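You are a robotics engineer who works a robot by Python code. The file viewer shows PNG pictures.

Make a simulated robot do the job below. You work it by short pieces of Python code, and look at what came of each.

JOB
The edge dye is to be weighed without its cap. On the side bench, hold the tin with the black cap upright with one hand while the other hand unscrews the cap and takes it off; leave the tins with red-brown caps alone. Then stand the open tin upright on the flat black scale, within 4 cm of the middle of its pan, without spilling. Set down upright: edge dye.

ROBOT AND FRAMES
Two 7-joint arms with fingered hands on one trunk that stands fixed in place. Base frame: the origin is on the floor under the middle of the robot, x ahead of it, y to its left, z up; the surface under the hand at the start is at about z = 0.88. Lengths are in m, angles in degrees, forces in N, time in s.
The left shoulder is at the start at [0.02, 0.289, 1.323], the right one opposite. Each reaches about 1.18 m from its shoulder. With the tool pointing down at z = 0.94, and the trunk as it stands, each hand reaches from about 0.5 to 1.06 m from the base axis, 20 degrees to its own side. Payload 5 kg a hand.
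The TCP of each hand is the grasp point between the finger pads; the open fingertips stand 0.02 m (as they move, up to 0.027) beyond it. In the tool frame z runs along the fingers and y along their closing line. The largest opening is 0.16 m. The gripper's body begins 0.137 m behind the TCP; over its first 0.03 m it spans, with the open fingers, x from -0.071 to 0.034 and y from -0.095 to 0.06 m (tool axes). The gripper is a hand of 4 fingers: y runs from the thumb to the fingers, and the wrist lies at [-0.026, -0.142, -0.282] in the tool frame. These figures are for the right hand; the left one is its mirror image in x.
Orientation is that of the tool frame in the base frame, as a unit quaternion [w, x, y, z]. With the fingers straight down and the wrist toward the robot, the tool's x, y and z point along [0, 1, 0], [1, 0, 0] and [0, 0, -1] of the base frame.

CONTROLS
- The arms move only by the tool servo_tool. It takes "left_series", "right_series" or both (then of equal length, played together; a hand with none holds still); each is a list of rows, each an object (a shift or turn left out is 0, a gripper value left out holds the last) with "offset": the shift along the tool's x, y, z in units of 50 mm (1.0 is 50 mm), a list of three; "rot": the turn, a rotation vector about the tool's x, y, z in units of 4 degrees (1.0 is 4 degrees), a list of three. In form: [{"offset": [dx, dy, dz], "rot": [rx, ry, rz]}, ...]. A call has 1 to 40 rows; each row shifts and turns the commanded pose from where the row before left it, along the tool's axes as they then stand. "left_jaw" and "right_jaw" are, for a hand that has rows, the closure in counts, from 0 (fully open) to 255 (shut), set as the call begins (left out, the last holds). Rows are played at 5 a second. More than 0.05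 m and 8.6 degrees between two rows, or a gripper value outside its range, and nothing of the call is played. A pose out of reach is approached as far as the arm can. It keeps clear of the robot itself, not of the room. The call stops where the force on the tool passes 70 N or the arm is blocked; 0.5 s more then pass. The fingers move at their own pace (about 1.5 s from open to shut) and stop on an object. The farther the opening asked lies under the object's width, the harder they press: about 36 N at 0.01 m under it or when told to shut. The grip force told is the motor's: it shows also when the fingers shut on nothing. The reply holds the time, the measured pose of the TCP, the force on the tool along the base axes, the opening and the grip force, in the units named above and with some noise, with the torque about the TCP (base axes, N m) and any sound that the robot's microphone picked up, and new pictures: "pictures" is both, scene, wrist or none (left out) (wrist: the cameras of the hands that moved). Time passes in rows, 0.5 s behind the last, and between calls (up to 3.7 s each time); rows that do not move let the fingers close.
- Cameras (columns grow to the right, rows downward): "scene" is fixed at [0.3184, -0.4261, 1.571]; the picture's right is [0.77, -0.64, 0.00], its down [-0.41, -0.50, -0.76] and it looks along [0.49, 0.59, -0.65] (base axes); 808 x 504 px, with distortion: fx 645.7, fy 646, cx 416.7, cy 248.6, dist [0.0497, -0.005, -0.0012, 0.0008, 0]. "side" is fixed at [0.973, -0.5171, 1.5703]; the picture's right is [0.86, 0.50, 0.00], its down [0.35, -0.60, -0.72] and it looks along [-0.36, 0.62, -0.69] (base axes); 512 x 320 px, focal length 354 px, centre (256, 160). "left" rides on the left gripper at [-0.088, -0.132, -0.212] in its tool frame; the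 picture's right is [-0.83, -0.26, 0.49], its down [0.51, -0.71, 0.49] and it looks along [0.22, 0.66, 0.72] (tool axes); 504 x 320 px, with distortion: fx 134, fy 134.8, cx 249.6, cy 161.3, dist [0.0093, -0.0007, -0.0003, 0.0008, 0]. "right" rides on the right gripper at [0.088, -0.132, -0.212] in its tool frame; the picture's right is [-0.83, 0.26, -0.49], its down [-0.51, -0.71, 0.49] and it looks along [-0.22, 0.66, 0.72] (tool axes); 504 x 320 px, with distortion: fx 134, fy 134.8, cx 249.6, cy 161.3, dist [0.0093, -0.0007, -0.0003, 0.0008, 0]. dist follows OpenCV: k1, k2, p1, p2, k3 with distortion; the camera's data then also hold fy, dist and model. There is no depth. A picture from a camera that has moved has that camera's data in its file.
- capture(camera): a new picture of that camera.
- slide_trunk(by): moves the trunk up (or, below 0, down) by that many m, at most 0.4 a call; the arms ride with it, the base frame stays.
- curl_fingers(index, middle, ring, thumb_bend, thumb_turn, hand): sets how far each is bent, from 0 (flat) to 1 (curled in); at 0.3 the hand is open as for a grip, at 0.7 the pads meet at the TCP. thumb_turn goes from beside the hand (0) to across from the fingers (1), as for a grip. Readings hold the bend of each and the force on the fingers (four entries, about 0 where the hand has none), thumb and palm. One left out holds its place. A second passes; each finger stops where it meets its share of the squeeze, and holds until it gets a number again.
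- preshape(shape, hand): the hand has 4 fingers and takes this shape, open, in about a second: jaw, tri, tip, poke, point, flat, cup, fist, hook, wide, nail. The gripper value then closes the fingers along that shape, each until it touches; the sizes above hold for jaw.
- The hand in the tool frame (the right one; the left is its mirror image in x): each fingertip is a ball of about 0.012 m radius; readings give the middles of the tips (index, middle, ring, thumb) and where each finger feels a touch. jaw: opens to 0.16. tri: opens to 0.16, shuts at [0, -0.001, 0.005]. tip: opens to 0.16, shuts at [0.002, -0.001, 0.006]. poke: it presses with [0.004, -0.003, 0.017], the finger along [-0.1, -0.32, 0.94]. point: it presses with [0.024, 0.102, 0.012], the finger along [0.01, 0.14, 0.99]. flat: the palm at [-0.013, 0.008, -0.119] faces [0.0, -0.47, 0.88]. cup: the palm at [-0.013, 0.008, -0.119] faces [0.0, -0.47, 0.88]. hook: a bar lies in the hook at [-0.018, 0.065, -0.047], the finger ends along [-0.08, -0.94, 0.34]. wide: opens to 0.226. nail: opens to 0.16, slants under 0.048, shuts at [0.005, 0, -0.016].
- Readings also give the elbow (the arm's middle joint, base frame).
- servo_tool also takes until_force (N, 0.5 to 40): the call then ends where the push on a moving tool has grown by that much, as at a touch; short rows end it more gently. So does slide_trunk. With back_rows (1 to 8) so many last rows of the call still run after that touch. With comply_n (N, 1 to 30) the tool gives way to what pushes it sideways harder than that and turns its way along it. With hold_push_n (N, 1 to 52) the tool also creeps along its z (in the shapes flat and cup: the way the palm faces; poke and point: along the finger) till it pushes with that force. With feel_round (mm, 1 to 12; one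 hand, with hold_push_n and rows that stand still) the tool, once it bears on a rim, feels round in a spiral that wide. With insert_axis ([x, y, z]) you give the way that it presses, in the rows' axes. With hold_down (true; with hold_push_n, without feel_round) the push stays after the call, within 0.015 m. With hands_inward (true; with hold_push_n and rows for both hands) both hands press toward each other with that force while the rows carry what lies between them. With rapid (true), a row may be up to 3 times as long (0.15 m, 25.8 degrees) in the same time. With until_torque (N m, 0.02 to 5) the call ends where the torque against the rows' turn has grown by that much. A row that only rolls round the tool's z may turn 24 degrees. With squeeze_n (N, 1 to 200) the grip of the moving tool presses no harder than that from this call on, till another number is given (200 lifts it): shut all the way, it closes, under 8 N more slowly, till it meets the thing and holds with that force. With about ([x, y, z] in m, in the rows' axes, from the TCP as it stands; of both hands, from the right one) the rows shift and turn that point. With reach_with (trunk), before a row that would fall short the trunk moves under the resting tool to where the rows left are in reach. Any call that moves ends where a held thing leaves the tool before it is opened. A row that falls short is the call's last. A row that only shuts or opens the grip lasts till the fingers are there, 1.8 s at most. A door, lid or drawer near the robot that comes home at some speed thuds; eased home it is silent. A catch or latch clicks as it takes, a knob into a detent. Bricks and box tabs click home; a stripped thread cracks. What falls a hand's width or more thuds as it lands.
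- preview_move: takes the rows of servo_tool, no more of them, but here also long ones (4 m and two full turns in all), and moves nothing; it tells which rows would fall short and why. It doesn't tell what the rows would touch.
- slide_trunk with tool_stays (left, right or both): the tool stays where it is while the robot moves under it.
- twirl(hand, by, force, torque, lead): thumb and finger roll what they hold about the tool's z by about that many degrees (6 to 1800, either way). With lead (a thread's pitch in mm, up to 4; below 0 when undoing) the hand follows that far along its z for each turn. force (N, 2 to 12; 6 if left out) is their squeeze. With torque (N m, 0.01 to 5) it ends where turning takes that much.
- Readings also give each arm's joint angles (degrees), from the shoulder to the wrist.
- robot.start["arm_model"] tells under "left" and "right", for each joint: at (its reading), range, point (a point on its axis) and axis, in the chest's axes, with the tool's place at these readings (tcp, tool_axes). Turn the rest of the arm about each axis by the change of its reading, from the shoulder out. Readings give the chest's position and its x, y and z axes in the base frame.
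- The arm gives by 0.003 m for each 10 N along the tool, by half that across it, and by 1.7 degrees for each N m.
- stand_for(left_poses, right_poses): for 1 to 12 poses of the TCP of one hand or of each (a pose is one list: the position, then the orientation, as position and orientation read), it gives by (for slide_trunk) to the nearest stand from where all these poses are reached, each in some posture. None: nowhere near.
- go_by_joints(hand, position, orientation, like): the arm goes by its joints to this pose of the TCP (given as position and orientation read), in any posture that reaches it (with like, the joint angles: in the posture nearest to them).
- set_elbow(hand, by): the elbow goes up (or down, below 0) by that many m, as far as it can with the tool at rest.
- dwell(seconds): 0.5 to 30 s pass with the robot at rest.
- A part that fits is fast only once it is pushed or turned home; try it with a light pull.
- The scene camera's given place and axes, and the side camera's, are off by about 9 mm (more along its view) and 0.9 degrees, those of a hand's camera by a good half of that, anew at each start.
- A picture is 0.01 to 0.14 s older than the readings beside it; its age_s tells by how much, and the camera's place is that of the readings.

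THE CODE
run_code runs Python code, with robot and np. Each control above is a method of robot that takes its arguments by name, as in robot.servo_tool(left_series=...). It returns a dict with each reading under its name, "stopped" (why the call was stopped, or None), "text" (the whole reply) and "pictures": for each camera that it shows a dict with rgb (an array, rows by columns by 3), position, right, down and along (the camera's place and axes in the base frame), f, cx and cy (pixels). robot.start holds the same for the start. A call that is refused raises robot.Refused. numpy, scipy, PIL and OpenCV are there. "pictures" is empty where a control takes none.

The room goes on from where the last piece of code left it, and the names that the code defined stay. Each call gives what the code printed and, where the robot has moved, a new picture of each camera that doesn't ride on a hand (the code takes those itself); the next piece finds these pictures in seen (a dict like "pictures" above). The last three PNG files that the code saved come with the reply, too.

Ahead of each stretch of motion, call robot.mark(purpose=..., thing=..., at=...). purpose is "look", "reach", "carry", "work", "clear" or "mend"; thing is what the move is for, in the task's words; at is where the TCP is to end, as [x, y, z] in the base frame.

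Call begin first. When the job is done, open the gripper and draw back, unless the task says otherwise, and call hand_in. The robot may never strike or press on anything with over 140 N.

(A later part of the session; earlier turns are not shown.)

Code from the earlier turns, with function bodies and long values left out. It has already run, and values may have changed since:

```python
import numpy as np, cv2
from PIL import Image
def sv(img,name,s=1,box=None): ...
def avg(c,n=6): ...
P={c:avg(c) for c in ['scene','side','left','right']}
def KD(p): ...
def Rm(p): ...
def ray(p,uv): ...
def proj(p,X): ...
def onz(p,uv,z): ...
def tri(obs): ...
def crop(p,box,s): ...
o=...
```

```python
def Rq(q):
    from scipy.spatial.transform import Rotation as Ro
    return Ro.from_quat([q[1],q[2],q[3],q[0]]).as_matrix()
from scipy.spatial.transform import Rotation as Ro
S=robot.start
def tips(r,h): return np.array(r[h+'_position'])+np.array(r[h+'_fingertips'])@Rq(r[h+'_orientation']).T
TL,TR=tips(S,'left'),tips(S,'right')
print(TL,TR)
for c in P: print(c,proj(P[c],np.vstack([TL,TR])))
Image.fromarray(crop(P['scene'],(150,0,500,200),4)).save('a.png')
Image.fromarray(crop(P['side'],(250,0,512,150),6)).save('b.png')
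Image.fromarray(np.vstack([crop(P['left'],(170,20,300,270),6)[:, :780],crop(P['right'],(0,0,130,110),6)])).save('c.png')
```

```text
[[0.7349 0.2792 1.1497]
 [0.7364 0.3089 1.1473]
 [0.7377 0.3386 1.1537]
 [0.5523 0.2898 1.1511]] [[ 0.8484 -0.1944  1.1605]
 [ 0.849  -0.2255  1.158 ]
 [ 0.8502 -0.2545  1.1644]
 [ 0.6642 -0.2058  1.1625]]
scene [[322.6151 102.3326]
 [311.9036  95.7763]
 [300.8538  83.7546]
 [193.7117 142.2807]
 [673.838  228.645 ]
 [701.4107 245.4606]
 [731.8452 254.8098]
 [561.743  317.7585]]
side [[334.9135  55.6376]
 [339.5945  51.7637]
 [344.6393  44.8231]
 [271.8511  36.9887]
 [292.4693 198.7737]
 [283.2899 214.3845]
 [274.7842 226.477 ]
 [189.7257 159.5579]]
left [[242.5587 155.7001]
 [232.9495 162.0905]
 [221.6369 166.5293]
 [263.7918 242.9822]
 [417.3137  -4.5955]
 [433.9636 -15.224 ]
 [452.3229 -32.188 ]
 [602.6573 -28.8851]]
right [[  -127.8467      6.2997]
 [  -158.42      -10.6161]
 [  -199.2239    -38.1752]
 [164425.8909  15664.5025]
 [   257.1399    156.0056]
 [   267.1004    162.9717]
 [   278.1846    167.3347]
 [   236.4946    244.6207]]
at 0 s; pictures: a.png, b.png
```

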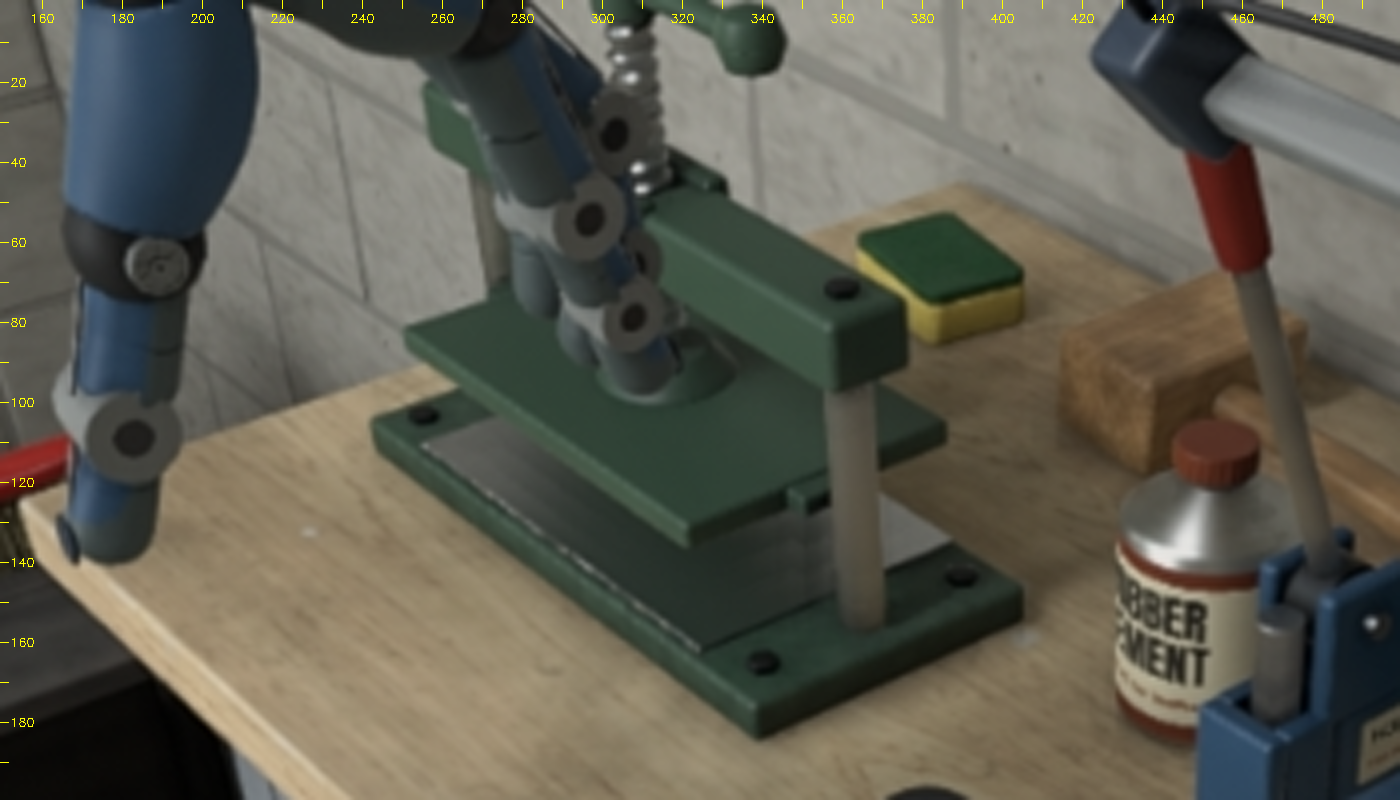

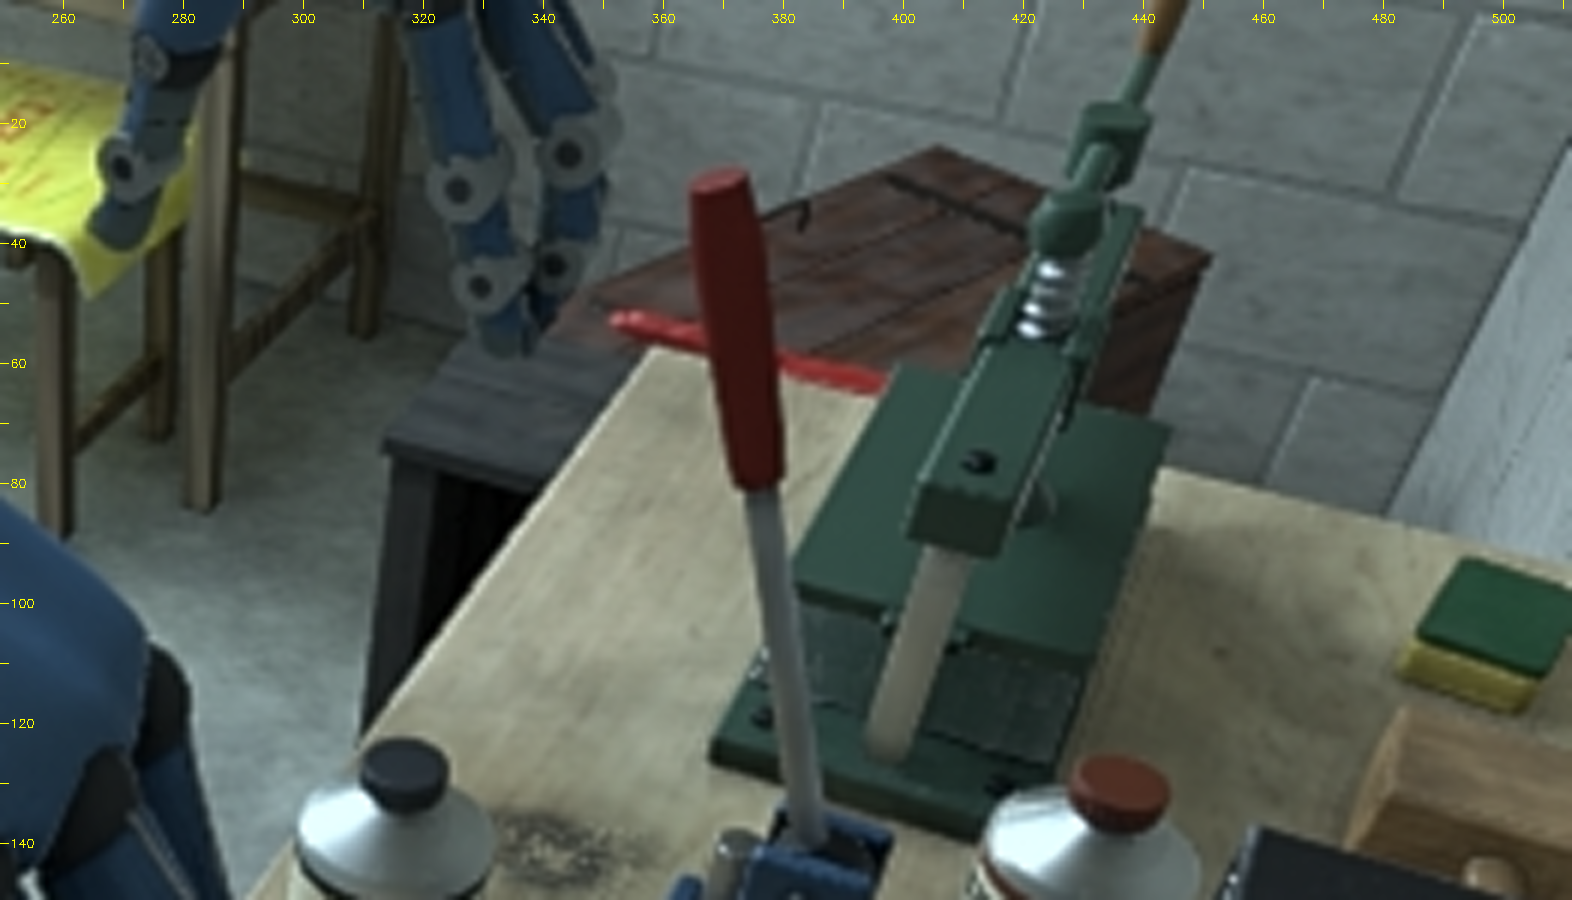

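```python
from scipy.optimize import least_squares
def cp(box,s,x,y): return (box[0]+x/s-.5, box[1]+y/s-.5)
sc=lambda x,y:cp((480,270),5,x,y); sd=lambda x,y:cp((160,140),6,x,y); lf=lambda x,y:cp((330,70),8,x,y); rt=lambda x,y:cp((140,150),8,x,y-600)
sc2=lambda x,y:cp((150,0),4,x,y); sd2=lambda x,y:cp((250,0),6,x,y)
o.update({
'd1':dict(scene=sc(287,617),side=sd(579,636),left=lf(506,418),right=rt(455,1081)),
'd2':dict(scene=sc(481,780),side=sd(491,771),left=lf(681,322),right=rt(592,1143)),
'd3':dict(scene=sc(414,838),side=sd(431,739),left=lf(750,355),right=rt(569,1207)),
'd4':dict(scene=sc(219,671),side=sd(522,606),left=lf(570,454),right=rt(423,1140)),
'T':dict(scene=sc(536,868),side=sd(424,806),left=lf(793,295),right=rt(632,1196)),
'logo':dict(scene=sc(783,366),side=sd(968,920),left=lf(247,208),right=rt(675,799)),
'stamp':dict(scene=(467.7,309.2),left=(351.8,135.5),right=rt(143,884)),
'scrA':dict(scene=sc2(842,288),side=sd2(979,462)),
'scrB':dict(scene=sc2(763,661),side=sd2(764,716),right=(27.5,83)),
'scrC':dict(scene=sc2(961,575),side=sd2(1000,783)),
'redcap':dict(scene=sc2(1216,442),side=sd2(1120,783),left=(241.5,130),right=(118,62)),
'ball':dict(scene=sc2(751,40),side=sd2(1066,227)),
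'levb':dict(scene=sc2(1246,265),side=sd2(760,482),left=(264.5,79.5),right=(119,36)),
'levt':dict(side=sd2(720,181),left=(254.5,35.5)),
'corner':dict(scene=sc2(18,500),side=sd2(650,347),left=(176,257)),
})
known=[('scene',TL[3],(177.5,130.5)),('scene',TL[0],(310,89.5)),('scene',TR[3],(552,305.5)),('scene',TR[0],(664,213.5)),('scene',TR[1],(692,230)),('scene',TR[2],(721.5,238)),
('side',TL[3],(269,36.5)),('side',TL[0],(332.5,54.5)),('side',TR[3],(189.5,160.5)),('side',TR[2],(275.5,226.5)),
('left',TL[3],(262.5,243.5)),('right',TR[3],(236.5,245.5))]
cams=['scene','side','left','right']
def adj(p,x):
    q=dict(p); Rr=Ro.from_rotvec(x[3:]).as_matrix(); Rc=Rm(p)
    q['position']=np.array(p['position'])+Rc.T@x[:3]
    q['right'],q['down'],q['along']=Rr@Rc
    return q
names=list(o); X0=np.array([tri([(P[c],uv) for c,uv in o[k].items()])[0] for k in names])
def res(z):
    C={c:adj(P[c],z[6*i:6*i+6]) for i,c in enumerate(cams)}; X=z[24:].reshape(-1,3); r=[]
    for i,c in enumerate(cams):
        s=1 if i<2 else .55
        r+=list(z[6*i:6*i+3]/(np.array([.004,.004,.007])*s))+list(z[6*i+3:6*i+6]/(np.radians(.6)*s))
    for k,x in zip(names,X):
        for c,uv in o[k].items(): r+=list((proj(C[c],x)[0]-uv)/(.5 if k not in('corner','levb','levt','redcap','scrB') else 1.2))
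    for c,x,uv in known: r+=list((proj(C[c],x)[0]-uv)/(2 if c=='scene' else 1.2))
    D=[X[names.index(k)][2] for k in ['d1','d2','d3','d4','logo']]
    r+=list((np.array(D)-np.mean(D))/.0005)
    r.append((X[names.index('knot')][2]-X[names.index('corner')][2])/.002)
    return np.array(r)
sol=least_squares(res,np.r_[np.zeros(24),X0.ravel()],loss='soft_l1',x_scale=.01)
z=sol.x; DX={c:z[6*i:6*i+6] for i,c in enumerate(cams)}
for c in cams: print(c,DX[c][:3],np.degrees(DX[c][3:]))
C={c:adj(P[c],DX[c]) for c in cams}; X=dict(zip(names,z[24:].reshape(-1,3)))
for k in names: print(k,X[k],{c:np.round(proj(C[c],X[k])[0]-uv,1).tolist() for c,uv in o[k].items()})
for c,x,uv in known: print(c,proj(C[c],x)[0]-uv)
```

```text
scene [0.0006 0.0071 0.0088] [ 0.4513 -0.9469 -0.4506]
side [-0.0015 -0.0005 -0.0008] [ 0.0601 -0.2515 -0.766 ]
left [ 0.0004 -0.0003 -0.0026] [ 0.0371 -0.5246 -0.1116]
right [-0.0007  0.0013  0.0043] [-0.0088 -0.1322  0.2167]
cap [0.7595 0.1598 1.0152] {'scene': [0.0, -0.1], 'side': [-0.0, -0.5], 'left': [-0.2, 0.3], 'right': [0.3, 0.4]}
brass [0.9017 0.1304 0.8991] {'scene': [-0.1, 0.0], 'side': [0.1, -0.1], 'left': [0.1, 0.1], 'right': [0.2, 0.0]}
c1 [0.8435 0.0623 0.894 ] {'scene': [0.0, -0.2], 'side': [-0.1, 0.5], 'left': [0.0, -0.1], 'right': [-0.4, 0.1]}
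c2 [0.8449 0.1984 0.8962] {'side': [-0.0, 0.0], 'right': [-0.0, -0.0]}
knot [0.6846 0.1538 0.8811] {'scene': [0.2, -0.2], 'left': [-0.0, 0.5], 'right': [-0.0, 0.2]}
d1 [ 0.758  -0.149   0.8992] {'scene': [-0.1, 0.0], 'side': [-0.0, 0.1], 'left': [0.0, -0.0], 'right': [0.2, -0.2]}
d2 [ 0.7577 -0.2101  0.8993] {'scene': [0.3, 0.1], 'side': [0.0, -0.2], 'left': [-0.1, 0.4], 'right': [-0.2, 0.1]}
d3 [ 0.7332 -0.21    0.8992] {'scene': [0.2, 0.1], 'side': [0.1, -0.1], 'left': [0.3, 0.2], 'right': [-0.7, -0.3]}
d4 [ 0.7332 -0.1488  0.8992] {'scene': [-0.1, -0.1], 'side': [-0.2, 0.3], 'left': [-0.1, -0.3], 'right': [-0.1, 0.0]}
T [ 0.7459 -0.2341  0.9029] {'scene': [-0.1, 0.1], 'side': [0.1, -0.1], 'left': [-0.0, -0.2], 'right': [0.1, -0.1]}
logo [ 0.9219 -0.1795  0.899 ] {'scene': [-0.1, -0.3], 'side': [0.0, -0.0], 'left': [0.3, -0.1], 'right': [0.4, 0.3]}
stamp [ 0.7605 -0.0194  0.9439] {'scene': [-0.3, 0.2], 'left': [-0.1, -0.4], 'right': [0.2, -0.3]}
scrA [0.9219 0.4204 1.0687] {'scene': [0.0, 0.0], 'side': [0.0, -0.0]}
scrB [0.8637 0.4155 0.9078] {'scene': [0.5, 0.2], 'side': [0.1, 0.0], 'right': [-0.4, -0.1]}
scrC [0.9794 0.4174 0.9074] {'scene': [-0.1, -0.2], 'side': [-0.1, 0.3]}
redcap [1.0208 0.2913 1.0144] {'scene': [-0.5, 0.4], 'side': [-0.2, 0.0], 'left': [-1.0, -0.6], 'right': [0.8, -0.5]}
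ball [0.9216 0.4745 1.1572] {'scene': [0.0, 0.2], 'side': [0.1, -0.3]}
levb [0.8757 0.1317 1.1957] {'scene': [0.3, -0.2], 'side': [0.4, 1.1], 'left': [2.0, 0.1], 'right': [-0.9, -0.4]}
levt [0.841  0.1284 1.2934] {'side': [-0.1, 0.1], 'left': [-0.2, -0.1]}
corner [0.6818 0.8148 0.8812] {'scene': [0.4, -0.1], 'side': [0.3, 0.0], 'left': [0.2, 1.7]}
scene [-0.3969  0.5177]
scene [-1.2647  0.9999]
scene [ 0.3849 -1.4528]
scene [0.0319 0.8412]
scene [-0.2864  0.8687]
scene [0.7183 1.7769]
side [0.1949 0.2075]
side [-0.0681  0.111 ]
side [-0.3986 -0.1051]
side [-0.3547 -0.4077]
left [-0.2211 -1.5797]
right [-0.4208  0.0363]
at 0 s; pictures: none, as the robot has not moved
```

```python
def circ(c,r,z,n=72):
    a=np.linspace(0,2*np.pi,n); return np.c_[c[0]+r*np.cos(a),c[1]+r*np.sin(a),np.full(n,z)]
def overlay(p,box,s,curves,dots=None):
    im=crop(p,box,s)
    for cu in curves:
        uv=(proj(p,cu)-box[:2]+.5)*s
        for u in uv: cv2.circle(im,(int(round(u[0])),int(round(u[1]))),1,(0,255,0),-1)
    return im
tc=np.array([.7595,.160])
def tinmodel(tc,z0=.88): return [circ(tc,.0425,z0+.002),circ(tc,.0425,z0+.09),circ(tc,.018,z0+.135),circ(tc,.018,z0+.122)]
cur=tinmodel(tc)
Image.fromarray(np.hstack([overlay(C['scene'],(340,185,430,300),8,cur),overlay(C['side'],(285,110,345,187),12,cur)[:920]])).save('a.png')
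Image.fromarray(np.hstack([overlay(C['left'],(275,135,325,195),12,cur),overlay(C['right'],(40,115,120,187),10,cur)])).save('b.png')
for n,uv in dict(fl=sc(40,560),bl=sc(570,160),br=sc(1110,520),fr=sc(565,1040)).items(): print(n,onz(C['scene'],uv,.899))
print('edge',onz(C['scene'],sc(0,775),.88),onz(C['scene'],sc(350,1100),.88))
print('drawers',onz(C['scene'],sc(700,0),.88),onz(C['scene'],sc(1200,310),.88))
print('punch head',tri([(C['scene'],cp((330,180),6,828,40)),(C['side'],cp((280,100),8,632,443))]))
print('drawer top',tri([(C['side'],sd2(1258,828)),(C['right'],(207,58)),(C['left'],(274,53))]))
```

```text
fl [ 0.7239 -0.097   0.899 ]
bl [ 0.9408 -0.0952  0.899 ]
br [ 0.9409 -0.2633  0.899 ]
fr [ 0.7187 -0.2639  0.899 ]
edge [ 0.6816 -0.127   0.88  ] [ 0.6816 -0.2374  0.88  ]
drawers [ 1.0456 -0.0682  0.88  ] [ 1.0443 -0.2349  0.88  ]
punch head (array([0.882 , 0.1114, 1.0152]), [0.0007, 0.0007])
drawer top (array([1.0434, 0.0457, 1.1796]), [0.002, 0.0035, 0.0051])
at 0 s; pictures: a.png, b.png
```

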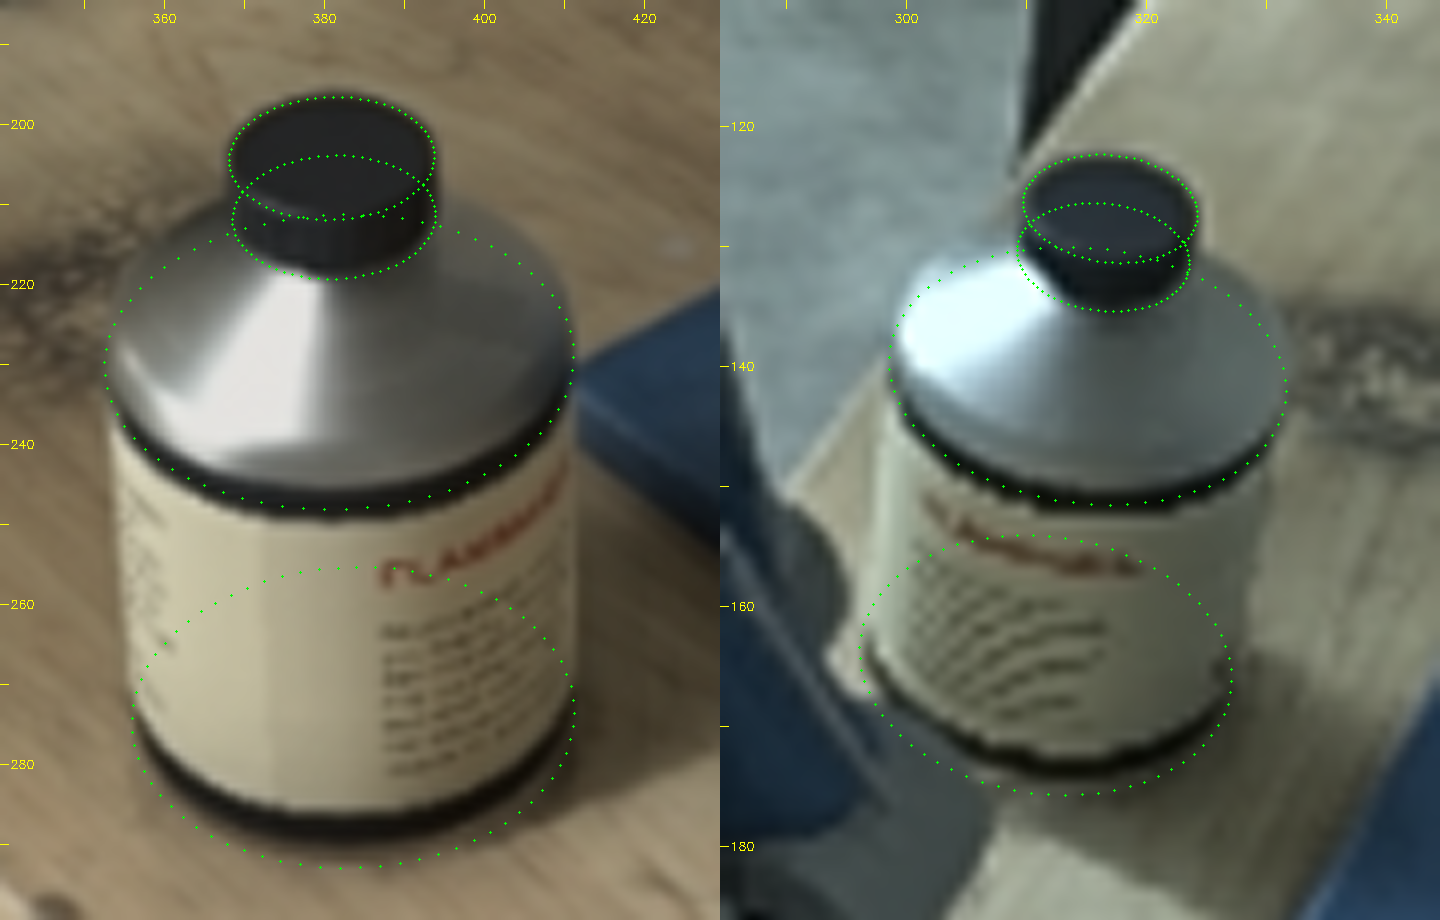

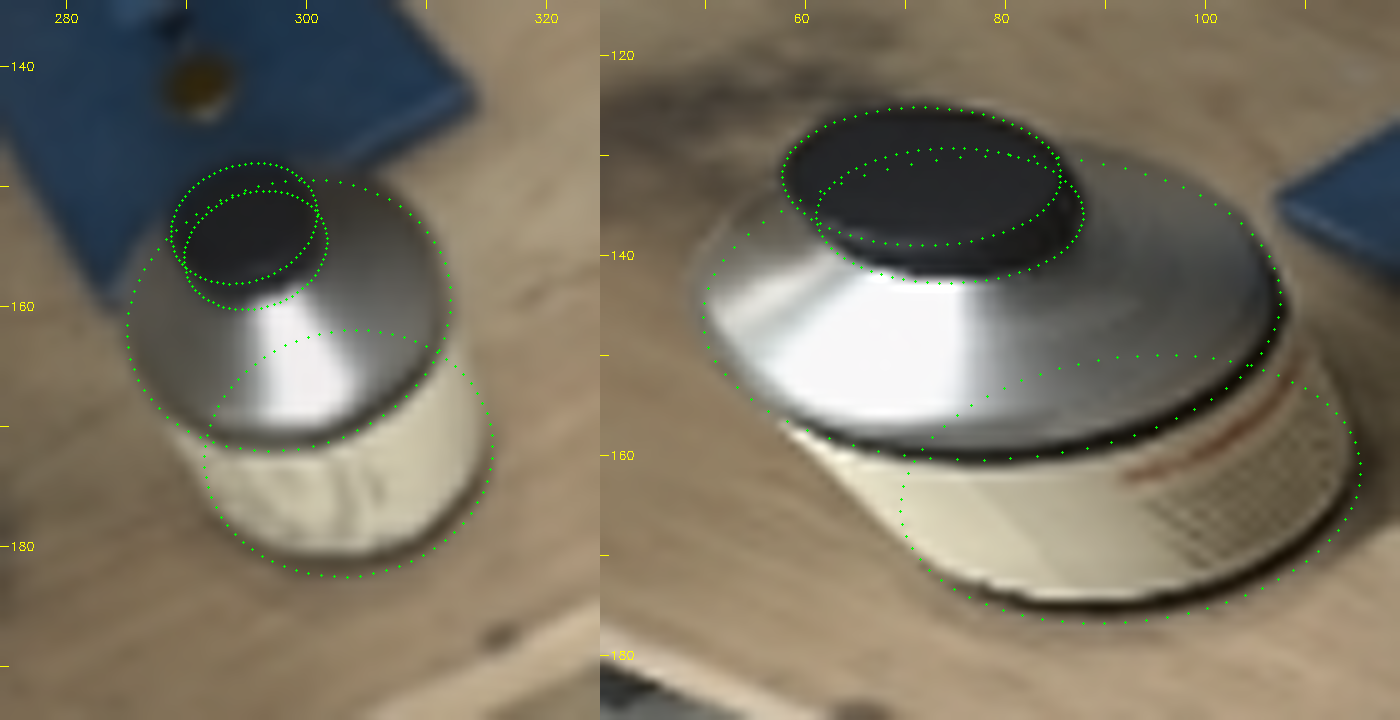

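```python
from scipy.spatial.transform import Slerp
from scipy.interpolate import CubicSpline
def Rside(head,pitch):
    h=np.radians(head);p=np.radians(pitch)
    z=np.array([np.cos(h)*np.cos(p),np.sin(h)*np.cos(p),-np.sin(p)]); y=np.array([np.sin(h),-np.cos(h),0]); return np.c_[np.cross(y,z),y,z]
def Rtop(a):
    a=np.radians(a); y=-np.array([np.cos(a),np.sin(a),0]); z=np.array([0,0,-1.]); return np.c_[np.cross(y,z),y,z]
def q_of(R): q=Ro.from_matrix(R).as_quat(); return [q[3],q[0],q[1],q[2]]
def pose(r,h): return np.array(r[h+'_position']),Rq(r[h+'_orientation'])
def rows(p0,R0,poses):
    out=[]
    for p,R in poses:
        out.append({'offset':(R0.T@(p-p0)/.05).tolist(),'rot':(np.degrees(Ro.from_matrix(R0.T@R).as_rotvec())/4).tolist()}); p0,R0=p,R
    return out
def rint(R0,R1,t): return R0@Ro.from_rotvec(t*Ro.from_matrix(R0.T@R1).as_rotvec()).as_matrix()
def ease(t): return .5-.5*np.cos(np.pi*np.clip(t,0,1))
def bez(ctrl,t):
    c=[np.array(x,float) for x in ctrl]
    while len(c)>1: c=[(1-t)*a+t*b for a,b in zip(c[:-1],c[1:])]
    return c[0]
def path(ctrl,R0,R1,n,rend=1.,rstart=0.):
    return [(bez(ctrl,ease(i/n)),rint(R0,R1,ease((i/n-rstart)/(rend-rstart)))) for i in range(1,n+1)]
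def mx(rw): return max(np.linalg.norm(r['offset']) for r in rw)*.05,max(np.linalg.norm(r['rot']) for r in rw)*4
# arm model
AM=S['arm_model']; CH=np.array(S['chest position']); CA=np.array(S['chest axes'])
def fk(h,q):
    m=AM[h]; R=np.eye(3); t=np.zeros(3); pts=[]
    for i in range(7):
        a=np.array(m['axis'][i]);a/=np.linalg.norm(a);p=np.array(m['point'][i]); pts.append(R@p+t)
        Ri=Ro.from_rotvec(a*np.radians(q[i]-m['at'][i])).as_matrix(); t=t+R@(p-Ri@p); R=R@Ri
    return CH+CA.T@(R@np.array(m['tcp'])+t),CA.T@R@np.array(m['tool_axes']).T,CH+np.array(pts)@CA
def ik(h,p,R,q0):
    lo,hi=np.array(AM[h]['range']).T
    def f(q):
        a,b,_=fk(h,q); return np.r_[(a-p)*1000,np.degrees(Ro.from_matrix(R.T@b).as_rotvec())*3,(q-q0)*.02]
    s=least_squares(f,np.clip(q0,lo+.1,hi-.1),bounds=(lo,hi)); return s.x,np.linalg.norm(s.fun[:6])
print(fk('right',AM['right']['at'])[:2])
pR,RR=pose(S,'right'); pL,RL=pose(S,'left')
RG=Rside(30,15); G=np.array([tc[0],tc[1],.958])-.004*np.array([np.cos(np.radians(30)),.5,0])
pre=G-.11*RG[:,2]
pr=path([pR,pR+[-.10,.08,-.02],G-.24*RG[:,2],pre],RR,RG,20,.95)
pr2=path([pre,G],RG,RG,8)
rw=rows(pR,RR,pr+pr2);print(mx(rw))
print(robot.preview_move(right_series=rw)['text'])
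q=np.array(AM['right']['at'])
for p,R in (pr+pr2)[1::2]:
    q,e=ik('right',p,R,q); print(p,q.round(0),round(e,1),fk('right',q)[2][3],fk('right',q)[2][5])
for a0,a1 in [(90,270),(70,280)]:
    pl=path([pL,[tc[0],tc[1],1.15],[tc[0],tc[1],1.018]],RL,Rtop(a0),16)+[(np.array([tc[0],tc[1],1.018]),Rtop(a)) for a in np.arange(a0+10,a1+1,10)]
    print(a0,a1,robot.preview_move(left_series=rows(pL,RL,pl))['text'])
q=np.array(AM['left']['at'])
for p,R in pl[1::2]:
    q,e=ik('left',p,R,q); print(p,q.round(0),round(e,1),fk('left',q)[2][3],fk('left',q)[2][5])
```

```text
(array([ 0.7479, -0.2064,  1.1704]), array([[ 0.    ,  1.    ,  0.0061],
       [ 1.    ,  0.    ,  0.    ],
       [ 0.    ,  0.0061, -1.    ]]))
(np.float64(0.03573707129607952), np.float64(7.702313626621237))
every row is in reach
right fingertips at the last pose, as now bent (base frame): [[0.807, 0.083, 0.969], [0.802, 0.078, 0.94], [0.791, 0.071, 0.913], [0.711, 0.24, 0.958]]
[ 0.7498 -0.2001  1.163 ] [150.  -6.   2. 102.   7. -10.   2.] 0.0 [ 0.2713 -0.2394  1.6909] [ 0.6022 -0.232   1.4419]
[ 0.7286 -0.1809  1.1563] [152.  -5.   4. 109.  10.  -2.   5.] 0.0 [ 0.2571 -0.2455  1.701 ] [ 0.5637 -0.2272  1.4231]
[ 0.6969 -0.1471  1.1407] [154.  -4.   9. 119.  15.  13.  10.] 0.0 [ 0.2486 -0.2552  1.7072] [ 0.5048 -0.2106  1.3849]
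[ 0.6616 -0.0996  1.1146] [150.  -3.  16. 129.  20.  34.  20.] 0.0 [ 0.2684 -0.255   1.6947] [ 0.4366 -0.1756  1.3247]
[ 0.6323 -0.0442  1.0807] [141.  -8.  24. 134.  26.  57.  34.] 0.0 [ 0.3196 -0.2158  1.6482] [ 0.3747 -0.1215  1.2487]
[0.618  0.01   1.0458] [129. -15.  30. 131.  34.  77.  47.] 0.0 [ 0.3675 -0.1542  1.5716] [ 0.3341 -0.0564  1.1705]
[0.6218 0.0543 1.0172] [119. -21.  33. 122.  40.  88.  56.] 0.0 [ 0.3923 -0.1097  1.4959] [0.3208 0.0066 1.1049]
[0.6384 0.0842 0.9984] [110. -23.  34. 113.  41.  94.  59.] 0.0 [ 0.4078 -0.0967  1.4376] [0.3288 0.055  1.0604]
[0.6564 0.1001 0.9891] [106. -23.  35. 107.  40.  96.  60.] 0.0 [ 0.4159 -0.0964  1.4048] [0.3437 0.0823 1.0382]
[0.664  0.1049 0.9865] [105. -23.  35. 105.  40.  96.  59.] 0.0 [ 0.4171 -0.0964  1.3986] [0.3509 0.0886 1.034 ]
[0.6775 0.1127 0.9823] [104. -23.  34. 102.  40.  94.  58.] 0.0 [ 0.4183 -0.0965  1.3924] [0.3644 0.0963 1.0298]
[0.71   0.1314 0.9722] [101. -23.  34.  95.  38.  91.  54.] 0.0 [ 0.421  -0.0967  1.3748] [0.3969 0.1151 1.0197]
[0.7426 0.1502 0.9622] [ 98. -23.  34.  88.  37.  87.  50.] 0.0 [ 0.4232 -0.0967  1.3536] [0.4295 0.1339 1.0097]
[0.756 0.158 0.958] [ 97. -23.  34.  85.  36.  86.  48.] 0.0 [ 0.4238 -0.0967  1.3437] [0.4429 0.1417 1.0055]
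90 270 every row is in reach
left fingertips at the last pose, as now bent (base frame): [[0.769, 0.25, 1.015], [0.739, 0.251, 1.014], [0.71, 0.252, 1.02], [0.758, 0.066, 1.017]]
70 280 every row is in reach
left fingertips at the last pose, as now bent (base frame): [[0.753, 0.251, 1.015], [0.723, 0.247, 1.014], [0.695, 0.243, 1.02], [0.774, 0.068, 1.018]]
[0.6533 0.2805 1.1535] [158.   5.  -0. 117.  -1.  -4.  -7.] 0.0 [0.2166 0.3297 1.7241] [0.5139 0.317  1.4359]
[0.6759 0.2549 1.1501] [154.  12.   5. 112.  -6.  -8. -15.] 0.0 [0.2395 0.3799 1.7034] [0.547  0.3195 1.4324]
[0.7046 0.2222 1.1393] [146.  22.  15. 103. -13. -17. -29.] 0.0 [0.2803 0.4447 1.6531] [0.6018 0.3234 1.4216]
[0.7308 0.1925 1.118 ] [133.  28.  29.  90. -15. -31. -49.] 0.0 [0.3327 0.483  1.5788] [0.6711 0.3241 1.4002]
[0.7486 0.1724 1.0873] [121.  27.  39.  75. -14. -47. -69.] 0.0 [0.3832 0.4742 1.5089] [0.7401 0.3168 1.3694]
[0.757  0.1628 1.0539] [111.  23.  45.  62. -14. -62. -86.] 0.0 [0.4207 0.4407 1.4538] [0.7932 0.303  1.3359]
[0.7593 0.1602 1.0279] [106.  19.  47.  52. -15. -73. -97.] 0.0 [0.4414 0.4089 1.4162] [0.8236 0.29   1.3098]
[0.7595 0.16   1.018 ] [ 104.   17.   48.   48.  -15.  -76. -100.] 0.0 [0.4475 0.3963 1.4025] [0.8331 0.2848 1.2999]
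[0.7595 0.16   1.018 ] [110.  23.  43.  64. -13. -57. -85.] 0.0 [0.4234 0.4422 1.4434] [0.786  0.3025 1.2999]
[0.7595 0.16   1.018 ] [117.  25.  35.  77. -10. -37. -69.] 0.0 [0.4008 0.4569 1.489 ] [0.7357 0.3029 1.3   ]
[0.7595 0.16   1.018 ] [125.  20.  25.  88.  -4. -20. -54.] 0.0 [0.3845 0.4303 1.542 ] [0.6883 0.2861 1.3   ]
[0.7595 0.16   1.018 ] [131.  11.  15.  95.   8.  -6. -40.] 0.0 [0.3731 0.3619 1.5892] [0.6494 0.2541 1.3   ]
[0.7595 0.16   1.018 ] [135.  -3.   7.  99.  22.   1. -26.] 0.0 [0.359  0.2596 1.6148] [0.6239 0.2108 1.3   ]
[0.7595 0.16   1.018 ] [136. -22.  -3.  99.  38.  -2.  -9.] 0.0 [0.3319 0.1258 1.6006] [0.6147 0.1613 1.3   ]
[0.7595 0.16   1.018 ] [136. -23.   1.  96. -43. -17.  90.] 0.1 [0.3312 0.1138 1.594 ] [0.6232 0.1117 1.3001]
[0.7595 0.16   1.018 ] [133. -23.   4.  88. -40. -36. 103.] 0.0 [0.3436 0.1121 1.5777] [0.6478 0.0678 1.3   ]
[0.7595 0.16   1.018 ] [128. -23.   5.  78. -34. -54. 113.] 0.0 [0.364  0.1117 1.5491] [0.686  0.0352 1.2999]
[0.7595 0.16   1.018 ] [121. -23.   2.  65. -27. -70. 123.] 0.0 [0.3881 0.1131 1.5084] [0.7331 0.0175 1.2999]
at 0 s; pictures: scene, side
```

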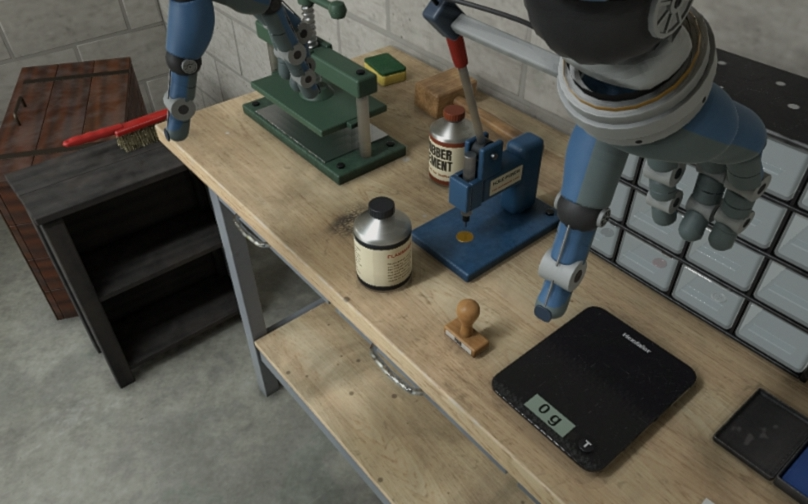

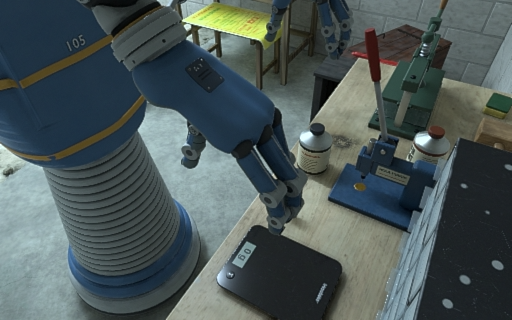

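```python
def handpts(w,mirror=False):
    # rough spheres: w = half distance between tip centres
    L=[]
    for x,xk in [(.011,.02),(-.019,-.02),(-.048,-.06)]:
        ch=[(x,w,.012),((x+xk)/2,w+.012,-.04),(xk,.065,-.10),(xk*.6,0,-.17)]
        for a,b in zip(ch[:-1],ch[1:]):
            for t in np.linspace(0,1,5): L.append(np.array(a)*(1-t)+np.array(b)*t)
    ch=[(0,-w,.012),(0,-w-.003,-.03),(.015,-.06,-.11),(0,-.05,-.17)]
    for a,b in zip(ch[:-1],ch[1:]):
        for t in np.linspace(0,1,5): L.append(np.array(a)*(1-t)+np.array(b)*t)
    L=np.array(L)
    if mirror: L[:,0]*=-1
    return L
def dcyl(Q,c,r,ztop): 
    a=np.maximum(np.linalg.norm(Q[:,:2]-c,axis=1)-r,0); b=np.maximum(Q[:,2]-ztop,0); return np.hypot(a,b).min()
ctrl=[pR,pR+[-.11,.07,-.02],G-.30*RG[:,2],G-.17*RG[:,2],G]
pr=path(ctrl,RR,RG,26,.72)
for p,R in pr:
    Q=p+handpts(.082)@R.T
    print(p,'tin %.3f stamp %.3f bench %.3f'%(dcyl(Q,tc,.0425,1.015)-.016,dcyl(Q,np.array([.7605,-.0194]),.016,.96)-.016,(Q[Q[:,0]>.665][:,2].min()-.896) if (Q[:,0]>.665).any() else 9))
rw=rows(pR,RR,pr);print(mx(rw)); print(robot.preview_move(right_series=rw)['text'])
```

```text
[ 0.7555 -0.2051  1.1644] tin 0.333 stamp 0.244 bench 0.256
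[ 0.7507 -0.2019  1.1634] tin 0.330 stamp 0.242 bench 0.254
[ 0.7426 -0.1965  1.1616] tin 0.326 stamp 0.239 bench 0.253
[ 0.7315 -0.1886  1.1585] tin 0.320 stamp 0.234 bench 0.250
[ 0.7174 -0.178   1.1539] tin 0.309 stamp 0.226 bench 0.244
[ 0.7009 -0.1646  1.1474] tin 0.294 stamp 0.217 bench 0.237
[ 0.6825 -0.1484  1.139 ] tin 0.278 stamp 0.206 bench 0.226
[ 0.6634 -0.1295  1.1286] tin 0.260 stamp 0.194 bench 0.213
[ 0.6447 -0.1084  1.1163] tin 0.242 stamp 0.181 bench 0.198
[ 0.6277 -0.0856  1.1026] tin 0.225 stamp 0.165 bench 0.181
[ 0.6137 -0.0616  1.0879] tin 0.208 stamp 0.148 bench 0.162
[ 0.604  -0.0373  1.0728] tin 0.192 stamp 0.131 bench 0.191
[ 0.5992 -0.0131  1.0577] tin 0.176 stamp 0.115 bench 0.175
[0.5999 0.0102 1.0432] tin 0.158 stamp 0.099 bench 9.000
[0.6061 0.0323 1.0296] tin 0.140 stamp 0.084 bench 0.144
[0.6172 0.0528 1.0171] tin 0.121 stamp 0.070 bench 0.102
[0.6323 0.0717 1.0059] tin 0.102 stamp 0.057 bench 0.062
[0.6502 0.0888 0.996 ] tin 0.082 stamp 0.045 bench 0.051
[0.6697 0.1042 0.9873] tin 0.064 stamp 0.039 bench 0.042
[0.6893 0.1178 0.9798] tin 0.048 stamp 0.036 bench 0.034
[0.7078 0.1296 0.9733] tin 0.036 stamp 0.031 bench 0.028
[0.7243 0.1395 0.9679] tin 0.028 stamp 0.030 bench 0.022
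[0.7378 0.1474 0.9637] tin 0.024 stamp 0.031 bench 0.018
[0.7478 0.1533 0.9605] tin 0.024 stamp 0.034 bench 0.015
[0.754  0.1568 0.9586] tin 0.024 stamp 0.037 bench 0.013
[0.756 0.158 0.958] tin 0.024 stamp 0.038 bench 0.013
(np.float64(0.031609875048531626), np.float64(7.81509317447908))
every row is in reach
right fingertips at the last pose, as now bent (base frame): [[0.807, 0.083, 0.969], [0.802, 0.079, 0.939], [0.791, 0.071, 0.913], [0.711, 0.24, 0.958]]
at 0 s; pictures: scene, side
```

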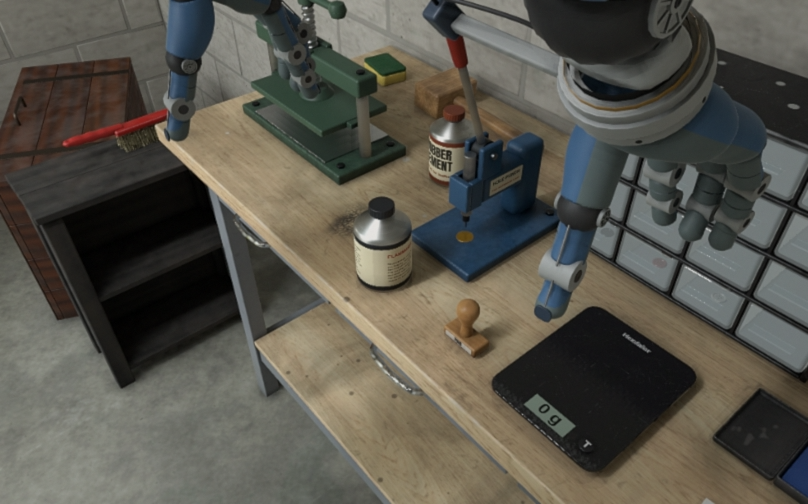

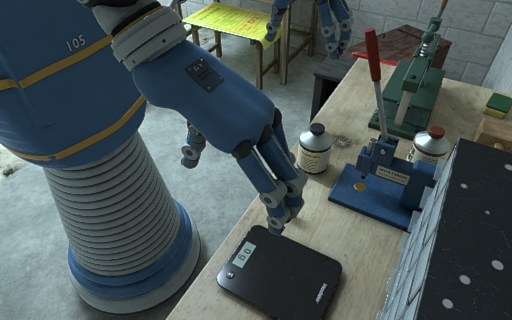

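```python
CMD={'left':(pL,RL),'right':(pR,RR)}
def go(left=None,right=None,**kw):
    a={}
    if left is not None: a['left_series']=rows(*CMD['left'],left)
    if right is not None: a['right_series']=rows(*CMD['right'],right)
    r=robot.servo_tool(**a,**kw)
    for h,v in (('left',left),('right',right)):
        if v is not None: CMD[h]=pose(r,h) if r['stopped'] else v[-1]
    return r
def cam(c,n=4): return adj(avg(c,n),DX[c])
robot.mark(purpose='reach',thing='edge dye tin with the black cap',at=G.tolist())
r=go(right=pr,right_jaw=30)
print(r['text'])
V={c:cam(c) for c in cams}
Image.fromarray(np.hstack([overlay(V['scene'],(260,130,480,350),4,cur),overlay(V['side'],(240,90,350,200),8,cur)])).save('a.png')
Image.fromarray(overlay(V['right'],(130,60,400,300),4,cur)).save('b.png')
Image.fromarray(overlay(V['left'],(230,90,430,260),5,cur)).save('c.png')
```

```text
time_s: 6.4
left_position: [0.6444, 0.2906, 1.1537]
left_orientation: [-0.001, 0.707, 0.708, -0.001]
left_ft_force: [0.0, 0.7, 0.0]
left_torque: [0.0, 0.01, 0.01]
left_opening: 0.1596
left_grip_force: 0.1
left_shape: jaw
left_bend: [0.3, 0.3, 0.3, 0.3, 0.97]
left_finger forces: [0.0, 0.0, 0.0, 0.0, 0.1, 0.1]
left_fingertips: [[-0.0111, 0.0902, 0.004], [0.0186, 0.0917, 0.0064], [0.0483, 0.0931, 0.0], [-0.0003, -0.0924, 0.0032]]
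left_joint angles: [160.6, 2.6, -1.8, 120.7, 1.1, -2.6, -4.4]
left_elbow: [0.2018, 0.3109, 1.7385]
right_position: [0.7556, 0.1572, 0.9586]
right_orientation: [-0.158, 0.766, 0.206, 0.588]
right_ft_force: [-0.1, 0.5, -0.6]
right_torque: [-0.01, 0.04, 0.04]
right_opening: 0.1422
right_grip_force: 0.1
right_shape: jaw
right_bend: [0.35, 0.35, 0.35, 0.35, 0.98]
right_finger forces: [0.0, 0.1, 0.0, 0.0, 0.0, 0.0]
right_fingertips: [[0.0112, 0.0825, 0.0076], [-0.0184, 0.083, 0.0063], [-0.0479, 0.0836, 0.0004], [-0.0004, -0.0839, 0.0048]]
right_joint angles: [90.5, -14.6, 44.2, 86.6, 24.4, 93.2, 39.1]
right_elbow: [0.4472, -0.1544, 1.3026]
right joints allow a turn about the tool's z of: [250.0, -250.0]
trunk travel left (down, up): [-0.325, 0.365]
chest position: [0.0097, 0.0032, 1.3248]
chest axes: [[1.0, 0.0, -0.0072], [0.0, 1.0, -0.0023], [0.0072, 0.0023, 1.0]]
at 6 s; pictures: scene, side, a.png, b.png, c.png
```

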